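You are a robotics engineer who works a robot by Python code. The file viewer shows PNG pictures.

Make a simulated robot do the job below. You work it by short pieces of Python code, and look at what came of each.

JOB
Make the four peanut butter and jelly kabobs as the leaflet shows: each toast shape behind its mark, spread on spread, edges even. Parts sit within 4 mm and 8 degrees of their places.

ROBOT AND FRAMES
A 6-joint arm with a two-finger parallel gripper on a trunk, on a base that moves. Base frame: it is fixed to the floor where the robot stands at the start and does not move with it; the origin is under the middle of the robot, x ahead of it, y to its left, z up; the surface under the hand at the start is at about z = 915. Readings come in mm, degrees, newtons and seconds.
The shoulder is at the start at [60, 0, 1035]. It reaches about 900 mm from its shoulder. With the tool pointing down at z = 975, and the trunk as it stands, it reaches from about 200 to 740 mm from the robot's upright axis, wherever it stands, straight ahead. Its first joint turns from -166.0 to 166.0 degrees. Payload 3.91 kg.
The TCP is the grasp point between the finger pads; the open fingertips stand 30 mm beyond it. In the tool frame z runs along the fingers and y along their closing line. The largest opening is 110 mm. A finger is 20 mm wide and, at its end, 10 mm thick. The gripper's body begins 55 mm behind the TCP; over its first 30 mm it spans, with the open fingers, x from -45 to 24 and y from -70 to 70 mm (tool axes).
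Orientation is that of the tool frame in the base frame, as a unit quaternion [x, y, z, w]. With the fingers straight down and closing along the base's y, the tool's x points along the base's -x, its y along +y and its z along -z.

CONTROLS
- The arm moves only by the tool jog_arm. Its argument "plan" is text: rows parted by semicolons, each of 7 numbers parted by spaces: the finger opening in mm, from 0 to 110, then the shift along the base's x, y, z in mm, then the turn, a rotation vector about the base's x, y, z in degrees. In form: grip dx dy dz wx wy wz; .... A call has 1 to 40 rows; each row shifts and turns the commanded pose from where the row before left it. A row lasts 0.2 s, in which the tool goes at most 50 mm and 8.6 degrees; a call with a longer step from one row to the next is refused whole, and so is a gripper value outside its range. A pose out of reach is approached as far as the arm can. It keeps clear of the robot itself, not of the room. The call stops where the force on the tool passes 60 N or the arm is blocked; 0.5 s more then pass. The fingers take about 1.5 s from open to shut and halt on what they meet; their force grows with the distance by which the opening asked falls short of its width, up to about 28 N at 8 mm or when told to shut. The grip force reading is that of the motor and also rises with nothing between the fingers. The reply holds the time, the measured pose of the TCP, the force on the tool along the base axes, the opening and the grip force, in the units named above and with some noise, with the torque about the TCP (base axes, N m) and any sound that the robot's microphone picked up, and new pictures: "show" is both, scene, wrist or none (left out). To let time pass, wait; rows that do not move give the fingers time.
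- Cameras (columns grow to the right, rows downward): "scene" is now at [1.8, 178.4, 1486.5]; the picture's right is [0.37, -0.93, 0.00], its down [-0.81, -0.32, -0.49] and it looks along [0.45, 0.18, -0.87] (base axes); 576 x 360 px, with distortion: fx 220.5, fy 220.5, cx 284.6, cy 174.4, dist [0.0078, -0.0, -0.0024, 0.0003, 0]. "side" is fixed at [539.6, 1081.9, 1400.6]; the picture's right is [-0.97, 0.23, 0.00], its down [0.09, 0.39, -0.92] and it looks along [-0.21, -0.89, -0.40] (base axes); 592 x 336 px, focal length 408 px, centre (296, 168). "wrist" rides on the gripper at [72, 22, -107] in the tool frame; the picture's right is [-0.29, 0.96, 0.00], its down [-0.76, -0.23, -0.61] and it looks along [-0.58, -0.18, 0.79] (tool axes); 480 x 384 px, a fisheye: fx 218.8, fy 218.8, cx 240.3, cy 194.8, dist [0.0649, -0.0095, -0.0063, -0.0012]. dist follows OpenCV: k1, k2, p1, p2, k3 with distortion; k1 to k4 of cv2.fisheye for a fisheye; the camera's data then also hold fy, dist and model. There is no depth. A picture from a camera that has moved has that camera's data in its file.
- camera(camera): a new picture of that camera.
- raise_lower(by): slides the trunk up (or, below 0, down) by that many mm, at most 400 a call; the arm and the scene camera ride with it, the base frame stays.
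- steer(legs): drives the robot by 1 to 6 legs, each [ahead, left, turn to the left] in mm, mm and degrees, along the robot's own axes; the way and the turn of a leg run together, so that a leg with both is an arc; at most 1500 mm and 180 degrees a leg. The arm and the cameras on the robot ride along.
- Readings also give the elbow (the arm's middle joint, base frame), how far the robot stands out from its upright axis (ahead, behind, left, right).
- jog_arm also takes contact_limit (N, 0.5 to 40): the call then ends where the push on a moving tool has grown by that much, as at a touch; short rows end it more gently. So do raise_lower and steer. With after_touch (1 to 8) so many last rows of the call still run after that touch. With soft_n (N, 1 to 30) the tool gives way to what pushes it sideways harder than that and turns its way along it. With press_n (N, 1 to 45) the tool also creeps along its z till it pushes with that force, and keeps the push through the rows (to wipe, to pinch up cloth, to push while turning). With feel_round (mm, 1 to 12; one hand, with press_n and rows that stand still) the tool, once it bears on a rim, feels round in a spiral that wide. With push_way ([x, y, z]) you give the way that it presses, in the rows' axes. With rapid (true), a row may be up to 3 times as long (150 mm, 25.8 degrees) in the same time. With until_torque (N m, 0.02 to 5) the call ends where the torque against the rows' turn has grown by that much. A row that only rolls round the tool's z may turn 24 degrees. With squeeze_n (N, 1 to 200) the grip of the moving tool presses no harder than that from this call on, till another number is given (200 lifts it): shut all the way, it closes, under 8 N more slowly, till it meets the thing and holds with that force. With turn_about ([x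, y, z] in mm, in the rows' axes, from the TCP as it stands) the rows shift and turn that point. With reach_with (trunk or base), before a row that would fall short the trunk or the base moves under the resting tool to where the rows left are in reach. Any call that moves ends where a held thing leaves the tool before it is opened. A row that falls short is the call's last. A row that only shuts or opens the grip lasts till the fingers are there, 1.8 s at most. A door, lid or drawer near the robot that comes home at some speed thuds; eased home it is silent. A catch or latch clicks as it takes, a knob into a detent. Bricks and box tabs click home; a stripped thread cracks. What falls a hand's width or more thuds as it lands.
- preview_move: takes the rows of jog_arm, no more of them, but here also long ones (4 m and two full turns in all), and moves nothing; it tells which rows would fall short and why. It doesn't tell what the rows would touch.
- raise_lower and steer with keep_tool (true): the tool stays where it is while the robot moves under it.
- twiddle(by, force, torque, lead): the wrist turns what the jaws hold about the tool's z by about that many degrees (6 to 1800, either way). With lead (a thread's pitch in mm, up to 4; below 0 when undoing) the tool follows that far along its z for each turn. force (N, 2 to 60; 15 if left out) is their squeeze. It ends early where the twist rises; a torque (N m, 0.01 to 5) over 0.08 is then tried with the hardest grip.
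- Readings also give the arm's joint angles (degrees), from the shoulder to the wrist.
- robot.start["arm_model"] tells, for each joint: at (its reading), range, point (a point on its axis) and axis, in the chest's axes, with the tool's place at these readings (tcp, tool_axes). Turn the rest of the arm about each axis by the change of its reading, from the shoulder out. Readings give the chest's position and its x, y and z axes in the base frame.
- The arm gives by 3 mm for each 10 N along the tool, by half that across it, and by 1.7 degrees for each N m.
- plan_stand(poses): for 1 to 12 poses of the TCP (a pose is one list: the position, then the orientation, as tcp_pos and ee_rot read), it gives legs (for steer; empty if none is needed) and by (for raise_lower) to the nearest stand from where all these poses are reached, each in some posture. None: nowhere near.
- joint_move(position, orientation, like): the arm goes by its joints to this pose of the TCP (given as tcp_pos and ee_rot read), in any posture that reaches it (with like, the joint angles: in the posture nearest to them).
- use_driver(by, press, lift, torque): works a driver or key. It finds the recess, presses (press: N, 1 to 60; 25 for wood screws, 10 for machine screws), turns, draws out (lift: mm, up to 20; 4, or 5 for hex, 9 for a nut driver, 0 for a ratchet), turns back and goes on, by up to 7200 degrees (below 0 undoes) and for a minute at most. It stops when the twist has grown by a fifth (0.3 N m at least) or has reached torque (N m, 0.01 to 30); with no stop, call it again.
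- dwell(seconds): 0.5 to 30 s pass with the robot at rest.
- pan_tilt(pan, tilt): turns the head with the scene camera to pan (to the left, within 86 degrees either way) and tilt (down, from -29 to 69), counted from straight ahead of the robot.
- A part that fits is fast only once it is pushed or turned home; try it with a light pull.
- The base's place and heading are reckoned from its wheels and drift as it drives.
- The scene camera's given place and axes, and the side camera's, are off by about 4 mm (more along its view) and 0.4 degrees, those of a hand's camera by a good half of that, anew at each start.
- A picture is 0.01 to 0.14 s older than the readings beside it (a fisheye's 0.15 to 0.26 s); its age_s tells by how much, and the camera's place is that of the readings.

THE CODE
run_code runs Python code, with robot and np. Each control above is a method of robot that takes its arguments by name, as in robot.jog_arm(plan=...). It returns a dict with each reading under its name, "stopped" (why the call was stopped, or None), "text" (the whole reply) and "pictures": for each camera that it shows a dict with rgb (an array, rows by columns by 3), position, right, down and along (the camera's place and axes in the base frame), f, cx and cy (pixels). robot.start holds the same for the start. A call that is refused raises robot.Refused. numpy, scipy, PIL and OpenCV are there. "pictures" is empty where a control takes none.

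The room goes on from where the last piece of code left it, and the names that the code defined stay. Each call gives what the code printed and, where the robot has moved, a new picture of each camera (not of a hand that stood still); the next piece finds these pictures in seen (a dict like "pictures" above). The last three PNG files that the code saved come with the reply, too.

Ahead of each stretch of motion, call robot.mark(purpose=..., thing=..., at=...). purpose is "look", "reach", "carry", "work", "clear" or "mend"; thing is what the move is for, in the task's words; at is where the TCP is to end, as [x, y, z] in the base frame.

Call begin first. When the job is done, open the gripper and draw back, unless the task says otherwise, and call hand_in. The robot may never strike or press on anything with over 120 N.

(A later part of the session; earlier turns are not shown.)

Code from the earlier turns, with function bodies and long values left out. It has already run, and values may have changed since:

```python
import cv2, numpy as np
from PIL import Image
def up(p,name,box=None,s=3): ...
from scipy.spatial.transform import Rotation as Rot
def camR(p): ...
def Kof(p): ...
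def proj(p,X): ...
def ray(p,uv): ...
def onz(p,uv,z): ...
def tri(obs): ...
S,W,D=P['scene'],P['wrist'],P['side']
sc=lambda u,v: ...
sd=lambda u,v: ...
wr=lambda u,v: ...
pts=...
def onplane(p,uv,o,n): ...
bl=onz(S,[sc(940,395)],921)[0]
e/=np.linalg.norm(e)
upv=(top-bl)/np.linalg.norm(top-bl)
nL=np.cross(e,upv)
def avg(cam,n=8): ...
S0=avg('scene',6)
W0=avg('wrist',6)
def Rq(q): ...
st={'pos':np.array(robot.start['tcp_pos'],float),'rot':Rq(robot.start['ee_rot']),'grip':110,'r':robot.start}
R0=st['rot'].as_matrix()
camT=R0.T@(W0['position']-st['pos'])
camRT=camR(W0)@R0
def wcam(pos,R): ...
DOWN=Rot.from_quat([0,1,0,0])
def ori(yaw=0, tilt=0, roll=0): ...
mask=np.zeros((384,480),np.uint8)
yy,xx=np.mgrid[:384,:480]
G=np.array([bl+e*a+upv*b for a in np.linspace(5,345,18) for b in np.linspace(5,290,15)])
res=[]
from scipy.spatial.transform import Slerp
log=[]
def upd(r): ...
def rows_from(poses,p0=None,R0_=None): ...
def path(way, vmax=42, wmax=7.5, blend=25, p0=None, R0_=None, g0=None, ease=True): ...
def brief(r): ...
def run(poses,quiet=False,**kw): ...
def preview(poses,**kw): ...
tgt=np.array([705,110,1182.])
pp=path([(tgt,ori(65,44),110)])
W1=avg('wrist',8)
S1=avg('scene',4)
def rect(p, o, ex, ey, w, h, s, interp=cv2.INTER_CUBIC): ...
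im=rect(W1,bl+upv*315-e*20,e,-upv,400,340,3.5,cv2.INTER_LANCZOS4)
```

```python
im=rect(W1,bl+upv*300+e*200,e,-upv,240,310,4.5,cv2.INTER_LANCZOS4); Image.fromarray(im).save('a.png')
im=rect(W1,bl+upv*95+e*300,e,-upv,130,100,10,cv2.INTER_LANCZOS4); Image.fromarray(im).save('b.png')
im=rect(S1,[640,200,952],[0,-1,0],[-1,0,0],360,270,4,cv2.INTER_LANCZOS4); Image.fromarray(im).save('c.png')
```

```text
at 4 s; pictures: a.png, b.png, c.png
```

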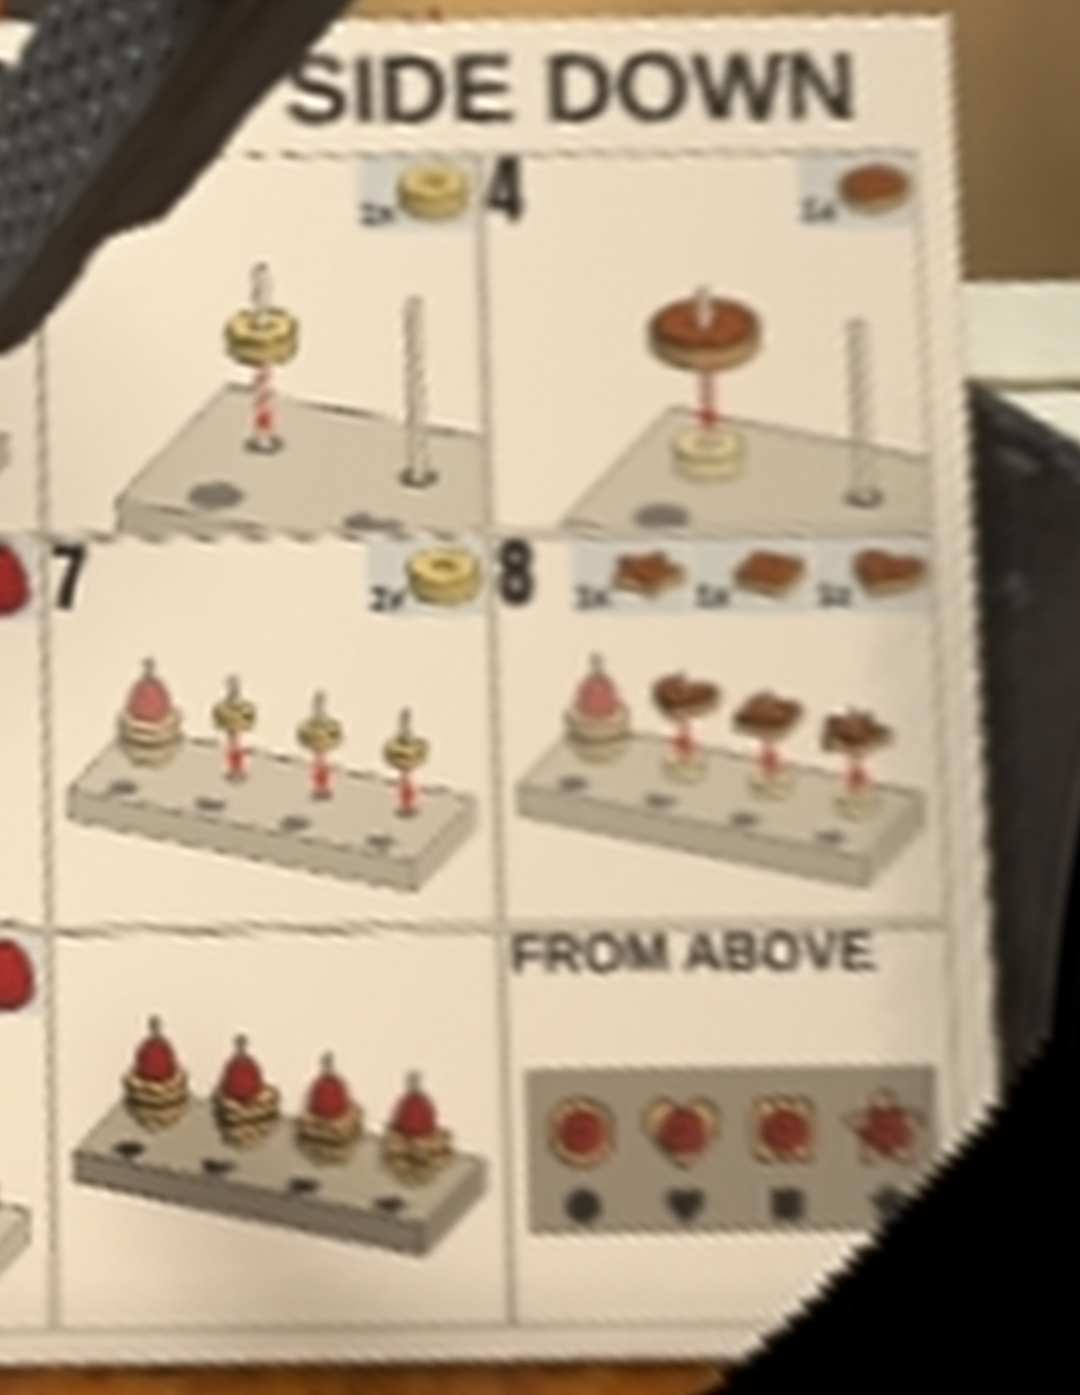

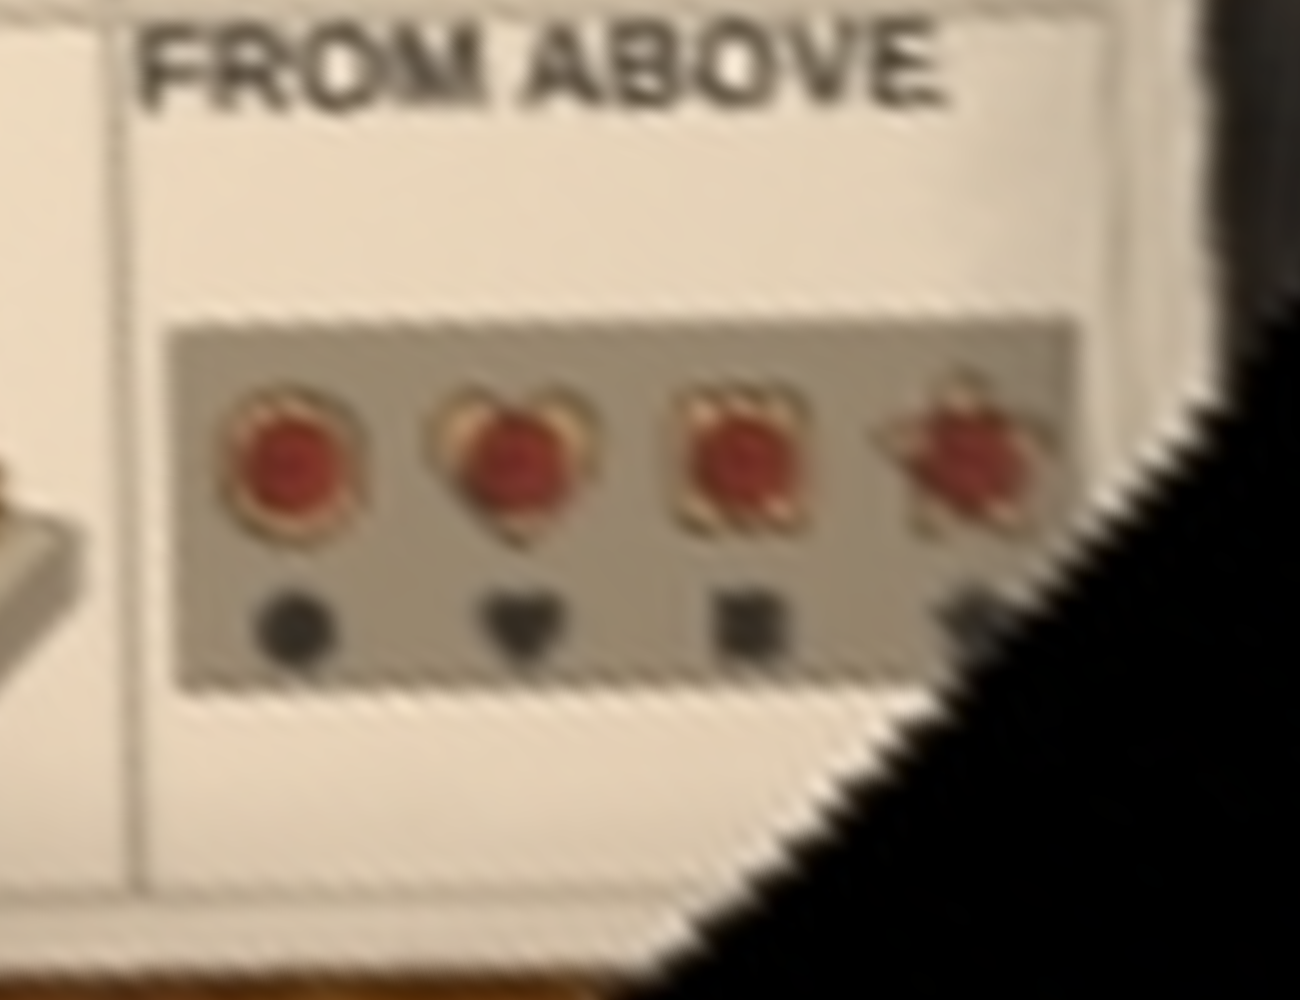

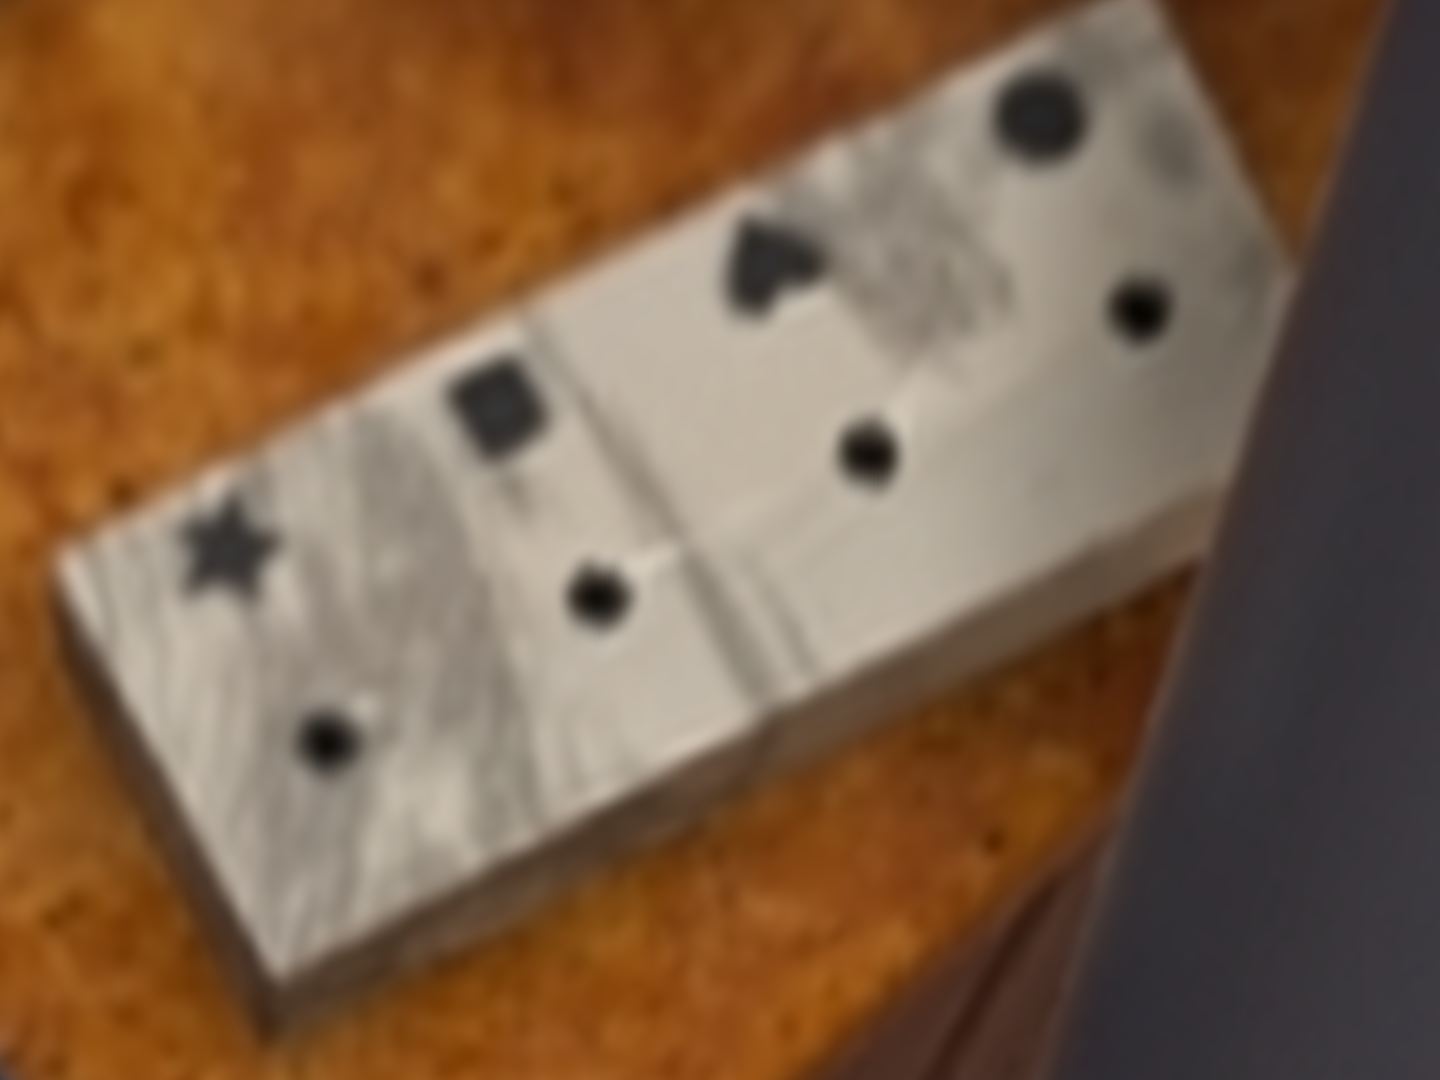

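```python
robot.mark(purpose='reach',thing='skewer',at=[429,304,1045])
pp=path([([429,304,1098],ori(28),30)])
run(pp)
W2=avg('wrist',8)
up(W2,'a.png',(90,0,420,260),4)
```

```text
t 6.9 pos [430.1, 304.0, 1098.3] F [0.4, -1.0, -0.6] T [0.03, -0.01, 0.0] gap 30.4 gf 0.0 stop None J [-39.4, 28.4, 0.0, 67.7, -0.1, 83.9, 11.7]
  | joints allow a turn about the tool's z of: [160.0, -180.0]
  err [1.1 0.  0.3] [-0.1  0.1 -0.2]
at 7 s; pictures: scene, wrist, side, a.png
```

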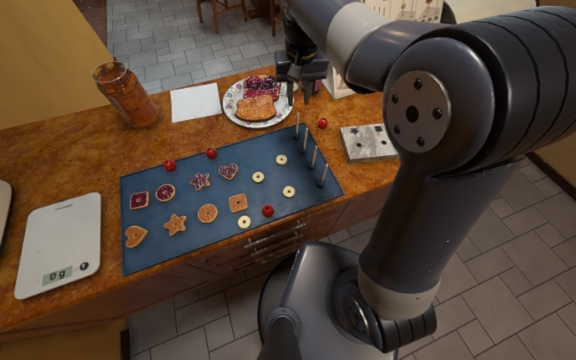

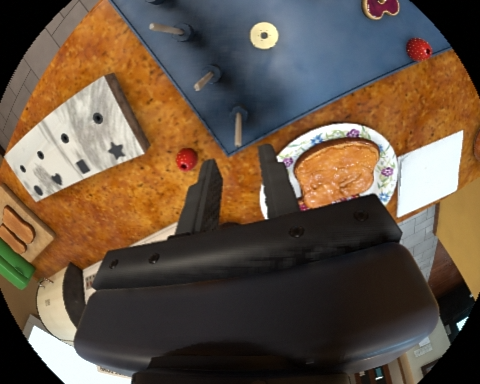

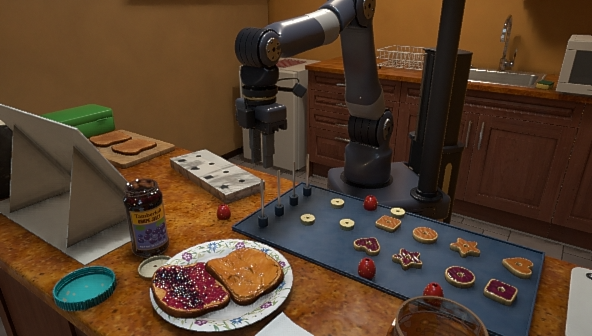

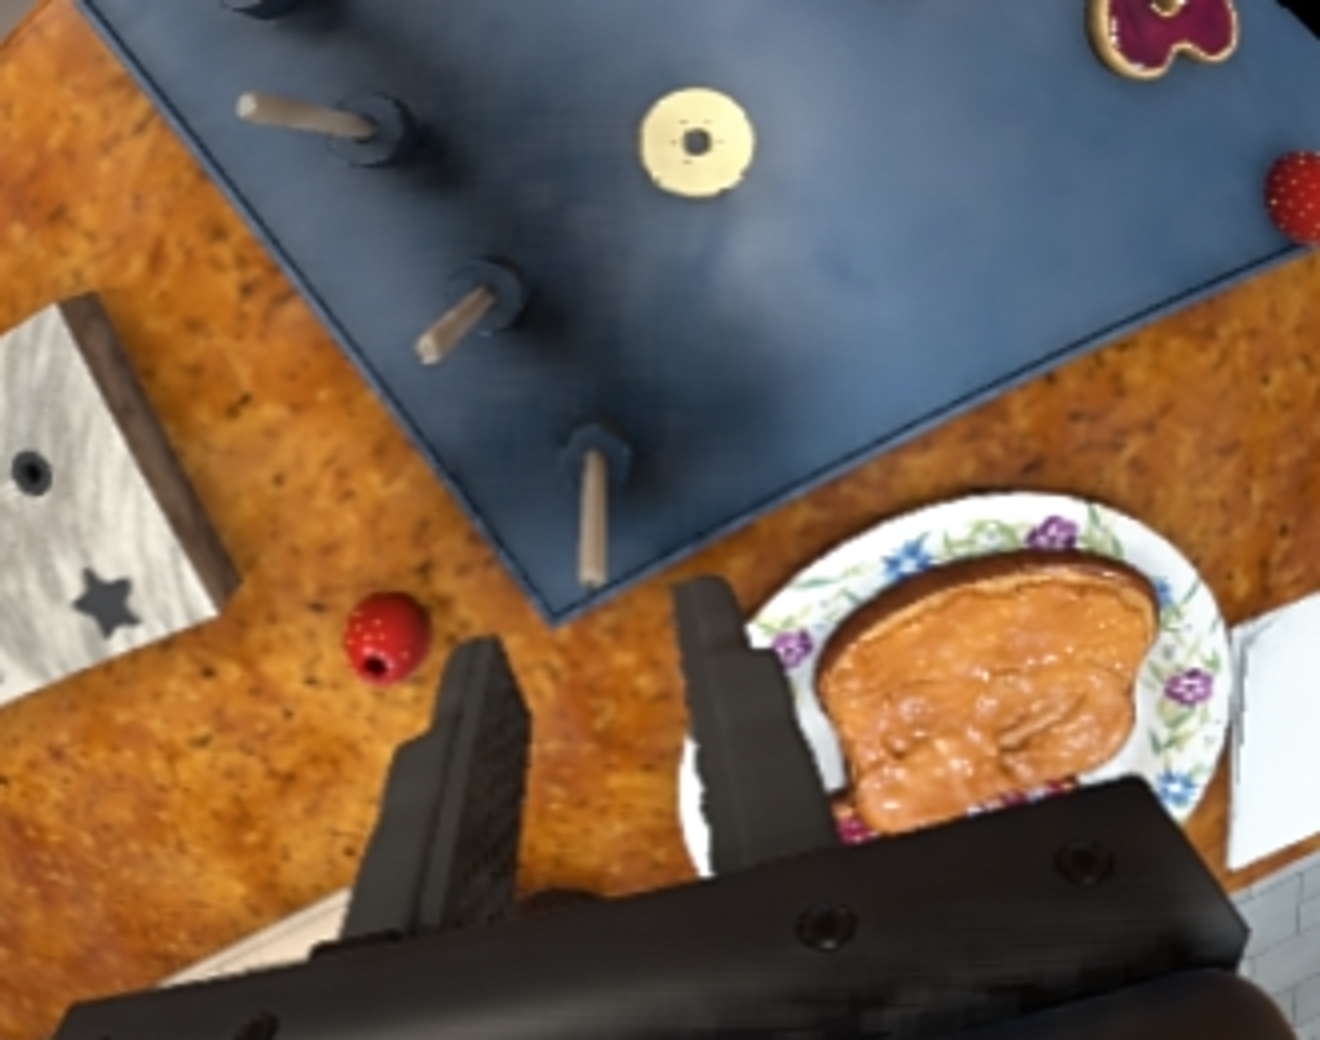

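```python
np.set_printoptions(precision=2,suppress=True,linewidth=160)
ps=[robot.camera(camera='wrist') for i in range(4)]
print(ps[0].keys())
for q in ps: print(q['pictures']['wrist']['position'],q['pictures']['wrist']['along']*100)
print(wcam(st['mpos'],st['mrot'])['position'])
def top(p,cx_,cy_,z,h=30,s=4,interp=cv2.INTER_CUBIC):
    # top view: up = +x, right = -y
    return rect(p,[cx_+h,cy_+h,z],[0,-1,0],[-1,0,0],2*h,2*h,s,interp)
a=rect(W0,[700,620,920],[0,-1,0],[-1,0,0],720,620,1.2); b=rect(W2,[700,620,920],[0,-1,0],[-1,0,0],720,620,1.2)
Image.fromarray(np.hstack([a,b])).save('a.png')
w2=lambda u,v:(90+(u+.5)/4-.5,(v+.5)/4-.5)
for k,uv in dict(ban1=(697,142),tip1=(592,582),tip2=(428,355),tip3=(245,104),hole1=(32,473),starmark=(106,602),corner=(553,626),str1=(373,665)).items():
    print(k,*tri([(W0,pts[k][2]),(W2,w2(*uv))]))
```

```text
dict_keys(['stopped', 'text', 'taken', 'pictures'])
[ 357.3  290.  1205.6] [ 59.64  11.24 -79.48]
[ 357.3  290.  1205.6] [ 59.64  11.24 -79.48]
[ 357.3  290.  1205.6] [ 59.64  11.24 -79.48]
[ 357.3  290.  1205.6] [ 59.64  11.24 -79.48]
[ 357.15  291.02 1205.34]
ban1 [336.09 311.04 929.37] [1.1, 1.1]
tip1 [ 434.76  301.29 1031.63] [1.0, 1.0]
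tip2 [ 393.85  259.97 1025.95] [0.9, 0.9]
tip3 [ 347.74  219.83 1030.81] [0.8, 0.8]
hole1 [465.   106.92 936.1 ] [0.5, 0.5]
starmark [510.88 134.81 939.34] [0.7, 0.7]
corner [516.75 301.02 896.88] [1.3, 1.3]
str1 [513.24 240.01 952.11] [0.8, 0.8]
at 7 s; pictures: a.png
```

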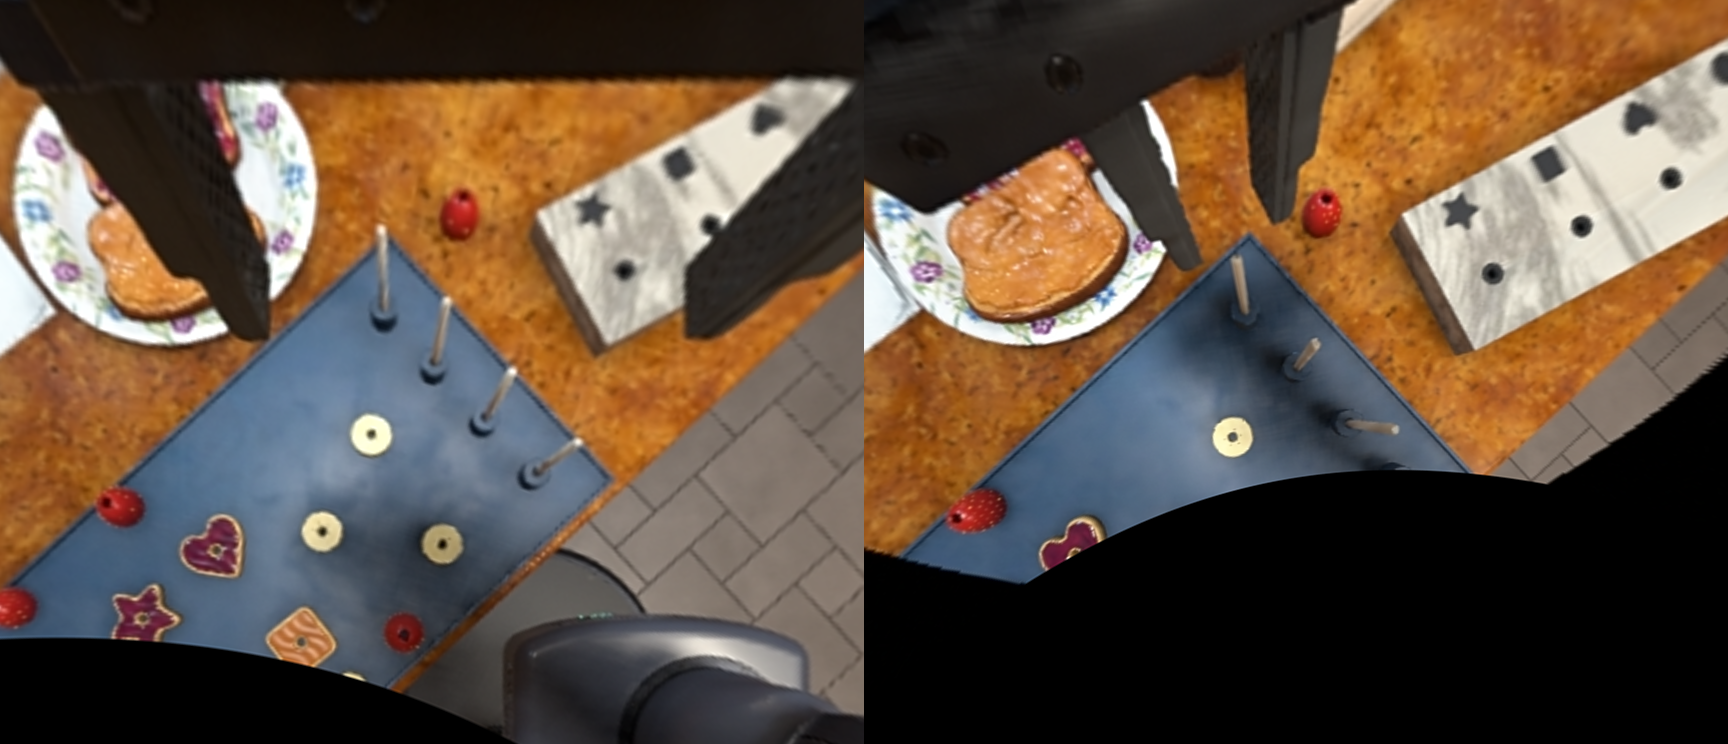

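```python
for i in range(4):
    r=robot.dwell(seconds=0.5); p=robot.camera(camera='wrist')['pictures']['wrist']
    print(r['tcp_pos'],r['ee_rot'],r['ft_force'],r['finger_gap'],p['position'],p['along']*100,p['right']*100)
print(r['text'])
for L,Wp in((log[0],W0),(log[1],W1),(log[2],W2)):
    R=Rq(L['ee_rot']).as_matrix(); print(R.T@(Wp['position']-L['tcp_pos']),(camR(Wp)@R*100).ravel())
```

```text
[429.8, 304.2, 1098.1] [-0.24, 0.971, -0.001, -0.001] [-0.2, 0.2, 0.2] 30.4 [ 356.9  290.1 1205.4] [ 59.66  11.26 -79.46] [-19.02  98.17  -0.36]
[429.8, 304.0, 1098.4] [-0.24, 0.971, -0.001, -0.001] [0.1, -0.4, 0.4] 30.4 [ 356.9  290.  1205.7] [ 59.67  11.27 -79.45] [-19.02  98.17  -0.35]
[429.8, 304.0, 1098.4] [-0.24, 0.971, -0.001, -0.001] [-0.1, -0.1, 0.4] 30.4 [ 356.9  290.  1205.6] [ 59.67  11.27 -79.45] [-19.02  98.17  -0.36]
[429.8, 304.0, 1098.4] [-0.24, 0.971, -0.001, -0.001] [-0.1, 0.3, 0.2] 30.4 [ 356.9  290.  1205.6] [ 59.66  11.26 -79.46] [-19.02  98.17  -0.36]
clock: 8.9
tcp_pos: [429.8, 304.0, 1098.4]
ee_rot: [-0.24, 0.971, -0.001, -0.001]
ft_force: [-0.1, 0.3, 0.2]
mean force: [0.05, 0.04, 0.02]
torque: [0.03, 0.01, 0.01]
finger_gap: 30.4
grip_force: 0.1
joint angles: [-39.5, 28.4, 0.0, 67.8, -0.1, 83.9, 11.7]
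elbow: [174.2, 92.4, 1368.8]
trunk travel left (down, up): [-475.0, 115.0]
robot x, y, heading: [-0.5, -0.1, -0.0]
stands out: [484.0, 296.0, 365.0, 296.0]
chest position: [0.1, 1.0, 1036.3]
chest axes: [[1.0, 0.0, -0.0005], [0.0, 1.0, -0.0011], [0.0005, 0.0011, 1.0]]
head pan, tilt: [21.4, 60.9]
[  70.86   22.34 -106.9 ] [-29.25  95.62   0.13 -75.87 -23.12 -60.9  -58.2  -17.91  79.31]
[  73.83   19.15 -107.19] [-28.91  95.74  -0.07 -75.89 -22.95 -60.93 -58.35 -17.57  79.29]
[  71.2    21.37 -107.16] [-28.95  95.72   0.15 -76.   -22.89 -60.83 -58.2  -17.72  79.37]
at 9 s; pictures: scene, wrist, side
```

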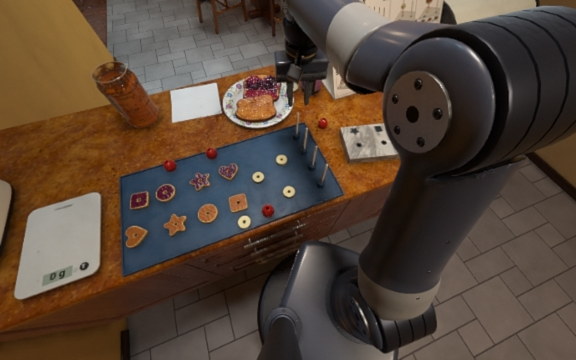

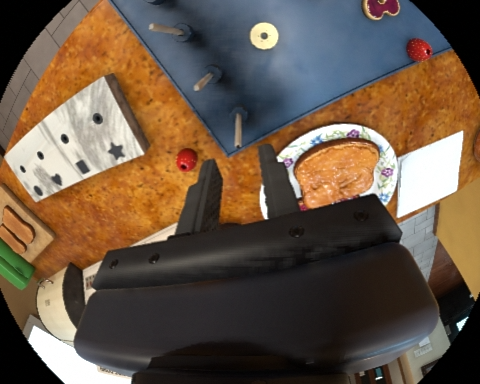

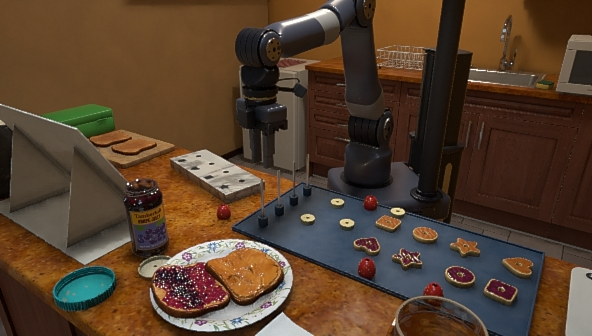

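```python
from scipy.optimize import least_squares
from scipy import ndimage as ndi
W2=avg('wrist',8); S2=avg('scene',4); D2=avg('side',4)
def corr(p,d):
    q=dict(p); A=camR(p); q['position']=p['position']+A.T@d[:3]
    A2=Rot.from_rotvec(np.radians(d[3:6])).as_matrix().T@A
    q['right'],q['down'],q['along']=A2; return q
def gray(im): return im.astype(np.float32)@np.array([.4,.4,.2],np.float32)
def pxmm(p,X):
    u=proj(p,[X,np.array(X)+[1,0,0],np.array(X)+[0,1,0]]); J=(u[1:]-u[0]).T; return np.linalg.svd(J)[1]
def match(pa,pb,X,h=16,srch=9,s=2,chan=gray):
    ra=1/pxmm(pa,X)[1]; rb=1/pxmm(pb,X)[1]
    A=chan(top(pa,X[0],X[1],X[2],h,s)); B=chan(top(pb,X[0],X[1],X[2],h+srch,s))
    if ra<rb: A=ndi.gaussian_filter(A,0.35*s*np.sqrt(rb**2-ra**2))
    else: B=ndi.gaussian_filter(B,0.35*s*np.sqrt(ra**2-rb**2))
    A=A-ndi.gaussian_filter(A,8*s,mode='reflect')*0; 
    c=cv2.matchTemplate(B,A,cv2.TM_CCOEFF_NORMED); j,i=np.unravel_index(c.argmax(),c.shape)
    if min(i,j)==0 or max(i,j)==c.shape[0]-1: return None,0
    di=(c[j,i-1]-c[j,i+1])/(2*(c[j,i-1]-2*c[j,i]+c[j,i+1])); dj=(c[j-1,i]-c[j+1,i])/(2*(c[j-1,i]-2*c[j,i]+c[j+1,i]))
    Xb=np.array(X)+[-((j+dj)/s-srch),-((i+di)/s-srch),0]
    return proj(pb,Xb)[0],c[j,i]
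def blob(p,X,rad,dark=True,s=6,chan=gray,frac=.5,show=False):
    X=np.array(X,float)
    for it in range(2):
        g=chan(top(p,X[0],X[1],X[2],rad,s)); g=-g if dark else g
        n=g.shape[0]; yy,xx=np.mgrid[:n,:n]; rr=np.hypot(xx-(n-1)/2,yy-(n-1)/2)/s
        bg=np.median(g[(rr>rad*.8)&(rr<rad)]); fg=np.percentile(g[rr<rad*.7],92)
        m=(g>bg+frac*(fg-bg))&(rr<rad); lab,k=ndi.label(m)
        sz=ndi.sum(m,lab,range(1,k+1)); m=ndi.binary_fill_holes(lab==1+np.argmax(sz))
        cy_,cx_=ndi.center_of_mass(m); X=X+[-(cy_-(n-1)/2)/s,-(cx_-(n-1)/2)/s,0]
    return X,2*np.sqrt(m.sum()/np.pi)/s
views={'S0':(S0,'S'),'S1':(S1,'S'),'S2':(S2,'S'),'D':(D2,'D'),'W0':(W0,'W'),'W1':(W1,'W'),'W2':(W2,'W')}
for k in('S0','S1','S2'): print(views[k][0]['position'],views[k][0]['along']*100)
hol=[(455,116),(490,50),(527,-18),(562,-85)]; mk=[(501,141),(538,75),(573,8),(609,-60)]
obs=[] # (point name, view, uv, sigma)
for nm,L,rad,vs in(('h',hol,14,{'S1':(0,1,2,3),'D':(0,1,2,3),'W0':(0,),'W2':(0,1,2)}),('m',mk,17,{'S1':(0,1,2,3),'D':(0,1,2,3),'W0':(0,1,2),'W2':(0,1,2)})):
    for v,idx in vs.items():
        for i in idx:
            X,dia=blob(views[v][0],[*L[i],952],rad); print(nm,i,v,X,round(dia,1)); obs.append((nm+str(i),v,proj(views[v][0],X)[0],.3))
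```

```text
[   1.8  178.4 1486.5] [ 45.22  17.69 -87.42]
[   3.2  177.7 1486.6] [ 45.14  17.73 -87.46]
[   2.4  178.7 1486.4] [ 45.18  17.67 -87.44]
h 0 S1 [454.22 118.04 952.  ] 14.0
h 1 S1 [490.5   50.44 952.  ] 14.3
h 2 S1 [526.39 -17.24 952.  ] 14.3
h 3 S1 [562.33 -85.36 952.  ] 14.4
h 0 D [455.69 118.18 952.  ] 14.6
h 1 D [491.09  50.67 952.  ] 14.5
h 2 D [526.83 -16.99 952.  ] 14.7
h 3 D [561.69 -86.2  952.  ] 15.1
h 0 W0 [455.1  114.04 952.  ] 14.0
h 0 W2 [459.23 117.37 952.  ] 15.2
h 1 W2 [494.69  51.45 952.  ] 15.3
h 2 W2 [529.95 -14.72 952.  ] 15.3
m 0 S1 [502.42 143.01 952.  ] 21.3
m 1 S1 [537.83  75.43 952.  ] 22.7
m 2 S1 [574.13   6.79 952.  ] 22.2
m 3 S1 [610.9  -60.64 952.  ] 22.9
m 0 D [502.94 142.88 952.  ] 21.2
m 1 D [538.14  75.21 952.  ] 21.8
m 2 D [573.56   5.33 952.  ] 21.7
m 3 D [609.96 -61.5  952.  ] 21.2
m 0 W0 [501.79 138.75 952.  ] 21.9
m 1 W0 [537.06  72.55 952.  ] 22.9
m 2 W0 [572.33   4.39 952.  ] 22.1
m 0 W2 [505.29 141.77 952.  ] 22.5
m 1 W2 [540.49  76.04 952.  ] 22.9
m 2 W2 [575.58   8.64 952.  ] 23.2
at 9 s; pictures: none, as the robot has not moved
```

```python
def gmask(gap):
    m=np.zeros((384,480),np.uint8)
    cv2.fillPoly(m,[np.array([(0,384),(0,330),(88,275),(103,243),(380,190),(406,200),(440,300),(480,384)])],1)
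    for sg in(-1,1):
        Pn=np.array([[x,sg*(gap/2+y),z] for x in(-14,14) for y in(-2,24) for z in(33,-60)],float)
        uv=proj(wcam(np.zeros(3),Rot.identity()),Pn); cv2.fillConvexPoly(m,cv2.convexHull(uv.astype(np.int32)),1)
    yy,xx=np.mgrid[:384,:480]; m[np.hypot(xx-240,yy-195)>255]=1
    return m
def free(p,X,h,m=None):
    c=np.array([np.array(X)+[a,b,0] for a in(-h,0,h) for b in(-h,0,h)]); uv=proj(p,c); H,Wd=p['rgb'].shape[:2]
    if (uv<1).any() or (uv[:,0]>Wd-2).any() or (uv[:,1]>H-2).any(): return False
    if ((c-p['position'])@p['along']<0).any(): return False
    return m is None or not m[uv[:,1].astype(int),uv[:,0].astype(int)].any()
def iscounter(p,X,h):
    im=top(p,X[0],X[1],X[2],h,1).astype(float); hs=cv2.cvtColor(im.astype(np.uint8),cv2.COLOR_RGB2HSV)
    return ((hs[...,0]>6)&(hs[...,0]<24)&(hs[...,1]>130)).mean()>.97
W0['gap']=110;W1['gap']=110;W2['gap']=30
X0={}; cobs=[]
for x in range(100,800,32):
  for y in range(-150,750,32):
    X=np.array([x,y,915.])
    if (x-497)**2+(y-400)**2<0 or np.hypot(x-520,y-450)<110: continue
    vs=[v for v in('W2','W0','W1','S1','D') if free(views[v][0],X,24,gmask(views[v][0]['gap']) if v[0]=='W' else None) and iscounter(views[v][0],X,20)]
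    if len(vs)<2 or vs[0][0]!='W': continue
    o=[]
    for v in vs[1:]:
        uv,c=match(views[vs[0]][0],views[v][0],X,18,16)
        if c>.78: o.append((f'c{x}_{y}',v,uv,.4))
    if o: cobs+=o+[(f'c{x}_{y}',vs[0],proj(views[vs[0]][0],X)[0],.4)]; X0[f'c{x}_{y}']=X
from collections import Counter
print(Counter(o[1] for o in cobs))
for i in range(4): X0['h%d'%i]=np.array([*hol[i],950.]); X0['m%d'%i]=np.array([*mk[i],950.])
bobs=[]
for nm,X,vs in(('b1',(333,313),('W0','W2','S1')),('b2',(254,354),('W0','S1')),('b3',(243,257),('W0','S1')),('b4',(121,335),('S1',))):
    for v in vs:
        Xb,dia=blob(views[v][0],[*X,932],26,dark=False,chan=lambda im:im[...,0].astype(np.float32),frac=.6); print(nm,v,Xb,dia); bobs.append((nm,v,proj(views[v][0],Xb)[0],.5))
    X0[nm]=np.array([*X,932.]); bobs.append((nm,'D',np.array(pts['ban'+nm[1]][1]),.6))
for i in range(1,5):
    a,b,c=pts['tip%d'%i]; X0['t%d'%i]=tri([(S,a),(D,b)])[0]; bobs+=[('t%d'%i,'S0',np.array(a),.7),('t%d'%i,'D',np.array(b),.7),('t%d'%i,'W0',np.array(c),.7)]
for i,uv in((1,(592,582)),(2,(428,355)),(3,(245,104))): bobs.append(('t%d'%i,'W2',np.array(w2(*uv)),.7))
def BA(obs,X0,views,sigpose=(.5,.06)):
    names=sorted({o[0] for o in obs}); ix={n:i for i,n in enumerate(names)}; vn=sorted({o[1] for o in obs}); wv=[v for v in vn if views[v][1]=='W']
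    pl=lambda n: {'c':0,'h':1,'m':1,'b':2}.get(n[0])
    by={v:[o for o in obs if o[1]==v] for v in vn}
    I={v:np.array([ix[o[0]] for o in by[v]]) for v in vn}; U={v:np.array([o[2] for o in by[v]]) for v in vn}; Sg={v:np.array([o[3] for o in by[v]]) for v in vn}
    plane=np.array([-1 if pl(n) is None else pl(n) for n in names]); nb=21+6*len(wv)
    x0=np.concatenate([np.zeros(18),[915,945,930],np.zeros(6*len(wv)),np.array([X0[n] for n in names]).ravel()])
    def unpack(x):
        Xp=x[nb:].reshape(-1,3); d={'W':x[:6],'S':x[6:12],'D':x[12:18]}
        cams={v:corr(views[v][0],d[views[v][1]]+(x[21+6*wv.index(v):27+6*wv.index(v)] if v in wv else 0)) for v in vn}
        return Xp,d,cams
    def f(x):
        Xp,d,cams=unpack(x); r=[((proj(cams[v],Xp[I[v]])-U[v])/Sg[v][:,None]).ravel() for v in vn]
        r.append((Xp[plane>=0,2]-x[18:21][plane[plane>=0]])/.1)
        r+=[x[:6]/[1.5,1.5,2.5,.2,.2,.2],x[6:12]/[3,3,7,.3,.3,.3],x[12:18]/[3,3,7,.3,.3,.3],x[21:nb]/np.tile([sigpose[0]]*3+[sigpose[1]]*3,len(wv))]
        return np.concatenate(r)
    from scipy.sparse import lil_matrix
    m=len(f(x0)); Sp=lil_matrix((m,len(x0)),dtype=int); k=0
    for v in vn:
        for i in I[v]:
            Sp[k:k+2,:18]=1; Sp[k:k+2,nb+3*i:nb+3*i+3]=1
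            if v in wv: Sp[k:k+2,21+6*wv.index(v):27+6*wv.index(v)]=1
            k+=2
    for i in np.where(plane>=0)[0]: Sp[k,nb+3*i+2]=1; Sp[k,18:21]=1; k+=1
    for j in list(range(18))+list(range(21,nb)): Sp[k,j]=1; k+=1
    from scipy.optimize._numdiff import approx_derivative,group_columns
    import scipy.sparse as sps, scipy.sparse.linalg as spl
    Sp=Sp.tocsr(); gr=group_columns(Sp); x=x0.copy(); nobs=2*len(obs)
    for it in range(14):
        r=f(x); J=approx_derivative(f,x,method='2-point',abs_step=1e-4,f0=r,sparsity=(Sp,gr))
        w=np.ones(m)
        if it>1: w[:nobs]=np.repeat(1/(1+(r[:nobs].reshape(-1,2)**2).sum(1)/3),2)
        Hs=(J.T@sps.diags(w)@J).tocsc(); x=x-spl.spsolve(Hs+1e-9*sps.eye(len(x)),J.T@(w*r))
    Xp,d,cams=unpack(x); C=np.sqrt(np.diag(spl.spsolve(Hs,np.eye(len(x))[:,:21])[:21]))
    print('W',d['W'],'+-',C[:6]);print('S',d['S']);print('D',d['D']);print('planes',x[18:21],C[18:21])
    for v in vn: print(v,len(I[v]),'med px',np.median(np.linalg.norm(proj(cams[v],Xp[I[v]])-U[v],axis=1)).round(2),x[21+6*wv.index(v):27+6*wv.index(v)] if v in wv else '')
    return {n:Xp[ix[n]] for n in names},d,cams
XS,cal,cams=BA(obs+cobs+bobs,X0,views)
for n in XS:
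    if n[0]!='c': print(n,XS[n])
```

```text
Counter({'S1': 65, 'W2': 55, 'W0': 41, 'D': 32, 'W1': 16})
b1 W0 [334.43 310.06 932.  ] 31.73256436312477
b1 W2 [336.64 312.1  932.  ] 31.140221328313526
b1 S1 [334.21 319.85 932.  ] 31.529623250478426
b2 W0 [256.16 350.09 932.  ] 30.881900634056976
b2 S1 [254.57 360.02 932.  ] 31.60860637865352
b3 W0 [245.94 252.4  932.  ] 31.20149199975152
b3 S1 [244.01 261.49 932.  ] 31.6354492607102
b4 S1 [121.85 337.84 932.  ] 31.656683733486165
W [ 1.14 -1.23 -3.08 -0.12  0.02  0.24] +- [1.11 1.11 1.29 0.09 0.1  0.09]
S [ 4.72 -1.54  3.18 -0.3   0.08  0.02]
D [-0.31  1.37 -0.33 -0.12 -0.19 -0.18]
planes [914.94 945.04 933.27] [1.37 1.37 1.56]
D 48 med px 0.08 
S0 4 med px 0.15 
S1 77 med px 0.07 
W0 52 med px 0.05 [ 0.29 -0.03 -0.09 -0.02  0.03 -0.  ]
W1 16 med px 0.09 [ 0.01  0.07 -0.02 -0.01  0.    0.02]
W2 65 med px 0.05 [-0.17 -0.17 -0.02  0.01 -0.03  0.01]
b1 [333.79 313.27 933.27]
b2 [255.18 353.28 933.27]
b3 [244.73 255.5  933.27]
b4 [122.99 331.38 933.28]
h0 [459.12 112.46 945.04]
h1 [495.37  44.46 945.04]
h2 [531.47 -23.72 945.04]
h3 [567.12 -92.29 945.04]
m0 [506.87 137.47 945.05]
m1 [542.76  69.61 945.04]
m2 [578.67   0.11 945.05]
m3 [615.62 -67.32 945.04]
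t1 [ 432.51  302.82 1033.  ]
t2 [ 389.44  262.51 1032.91]
t3 [ 344.48  222.4  1034.44]
t4 [ 301.16  181.64 1034.22]
at 9 s; pictures: none, as the robot has not moved
```

```python
def C(p):
    k='W' if p.get('model')=='fisheye' else ('S' if p.get('model')=='radial' else 'D')
    return corr(p,cal[k])
camT=np.array([72.,22.,-107.]); 
A=(camR(W2)@Rq(log[2]['ee_rot']).as_matrix()+camR(W0)@Rq(log[0]['ee_rot']).as_matrix()+camR(W1)@Rq(log[1]['ee_rot']).as_matrix())/3
u_,s_,vt=np.linalg.svd(A); camRT=u_@vt; print(camRT*100)
def toolcam(p=None):
    q=C(wcam(np.zeros(3),Rot.identity()))
    if p is not None: q['rgb']=p['rgb']
    return q
def grid(im,s,step=10,o=(0,0),col=(0,255,0)):
    im=im.copy()
    for k in np.arange(o[0]%step,im.shape[1]/s,step): im[:,int(k*s)]=im[:,int(k*s)]*.6+np.array(col)*.4
    for k in np.arange(o[1]%step,im.shape[0]/s,step): im[int(k*s)]=im[int(k*s)]*.6+np.array(col)*.4
    return im
gam=lambda im,g=.55:(255*(im/255.)**g).astype(np.uint8)
ims=[]
for p,y in((W0,-54.9),(W0,54.9),(W2,-15.2)):
    ims.append(grid(gam(rect(toolcam(p),[-20,y,-50],[1,0,0],[0,0,1],40,90,10)),10))
Image.fromarray(np.hstack(ims)).save('a.png')
ims=[]
for p in(W0,W2):
    ims.append(grid(gam(rect(toolcam(p),[10,-80,-50],[0,1,0],[0,0,1],160,90,7)),7))
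Image.fromarray(np.vstack(ims)).save('b.png')
```

```text
[[-29.02  95.7    0.07]
 [-75.92 -22.98 -60.9 ]
 [-58.26 -17.73  79.32]]
at 9 s; pictures: a.png, b.png
```

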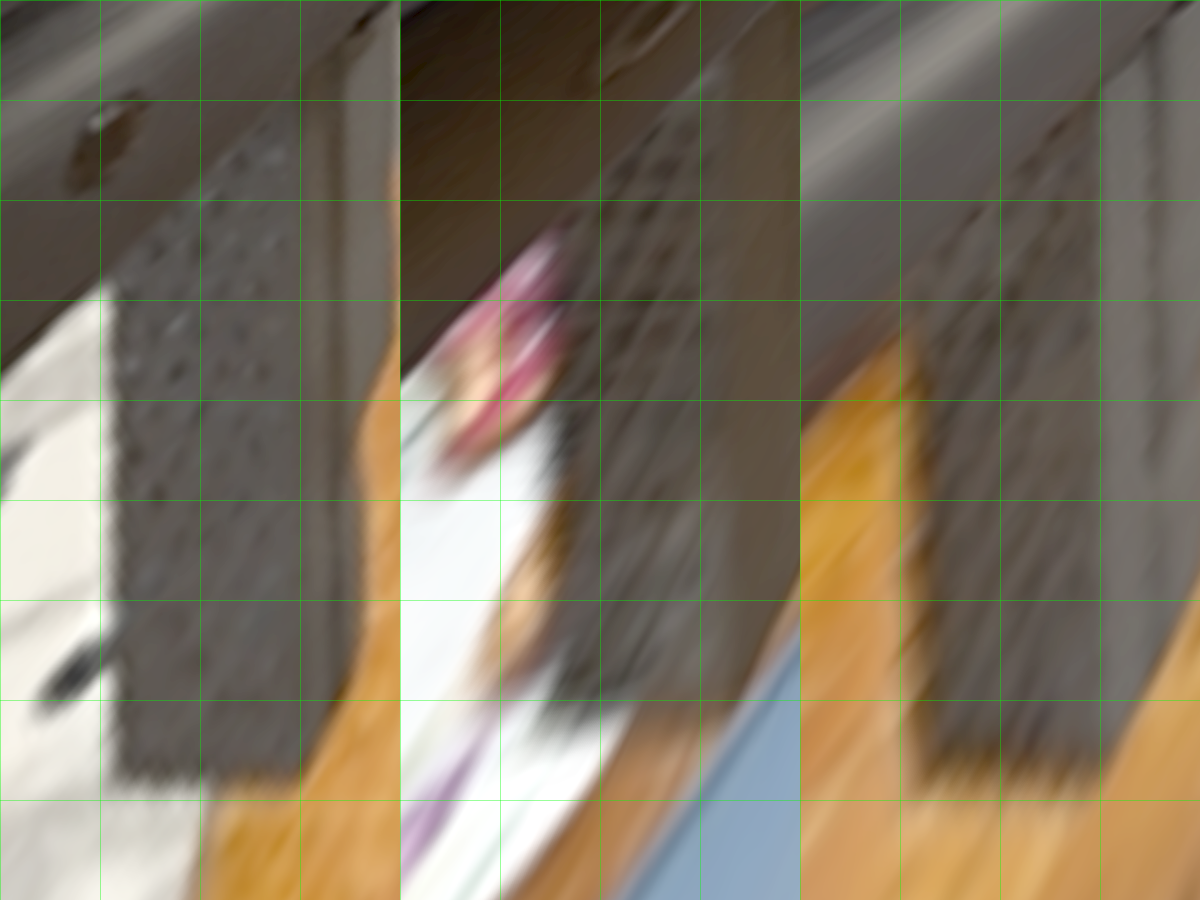

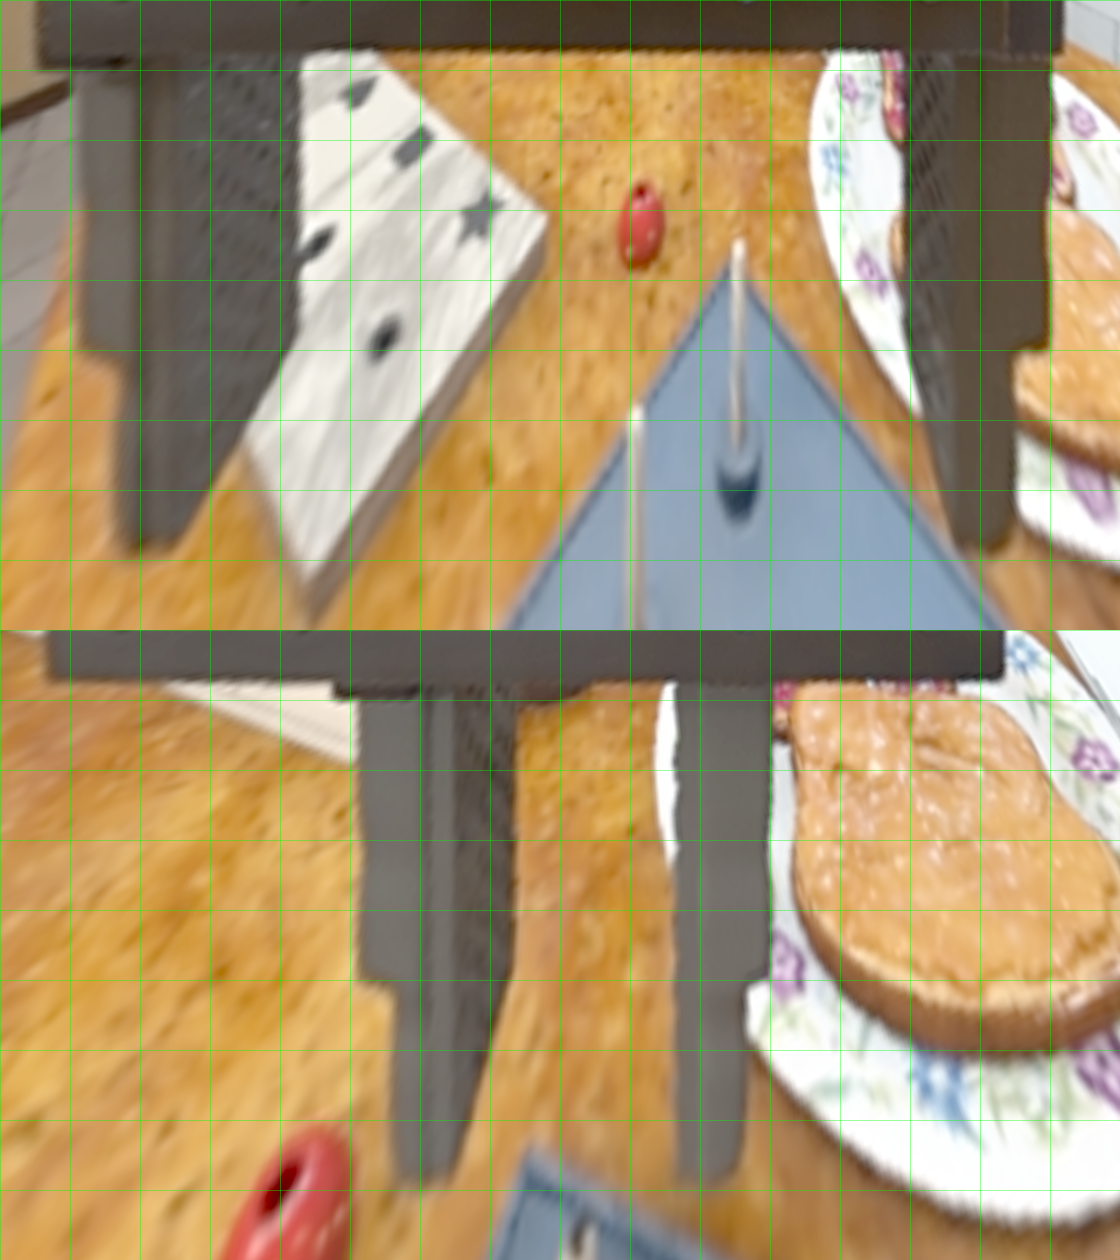

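```python
camT=np.array([71.1,21.3,-107.])
def hand(p):
    R=Rot.from_matrix(camR(p).T@camRT); return p['position']-R.apply(camT),R
def wpic(n=6):
    p=avg('wrist',n); p['gap']=st['r']['finger_gap']; p['hp'],p['hr']=hand(p); WP.append(p); return p
WP=[]
hp,hr=hand(W2); print(hp,st['pos'],(hr*st['rot'].inv()).as_rotvec(degrees=True))
off=hp-st['pos']   # true minus commanded
t1=XS['t1']; g=np.array([t1[0],t1[1],1028.])-off*[1,1,0]
robot.mark(purpose='reach',thing='skewer',at=g.tolist())
run(path([(g+[0,0,40],ori(28),24),(g,ori(28),20)],vmax=30))
Wa=wpic(); print(Wa['hp'],(Wa['hr']*st['rot'].inv()).as_rotvec(degrees=True))
up(Wa,'a.png',(170,70,310,230),7)
```

```text
[ 429.53  304.01 1098.42] [ 429.  304. 1098.] [-0.19  0.1  -0.17]
t 10.1 pos [431.9, 304.1, 1028.1] F [0.3, 0.6, 0.4] T [0.01, 0.03, 0.0] gap 20.1 gf 0.1 stop None J [-39.2, 31.8, 0.0, 75.0, -0.2, 73.3, 11.4]
  | joints allow a turn about the tool's z of: [160.0, -180.0]
  err [-0.08  1.29  0.1 ] [-0.17  0.19 -0.23]
[ 431.52  303.68 1027.34] [-0.22  0.17 -0.23]
at 10 s; pictures: scene, wrist, side, a.png
```

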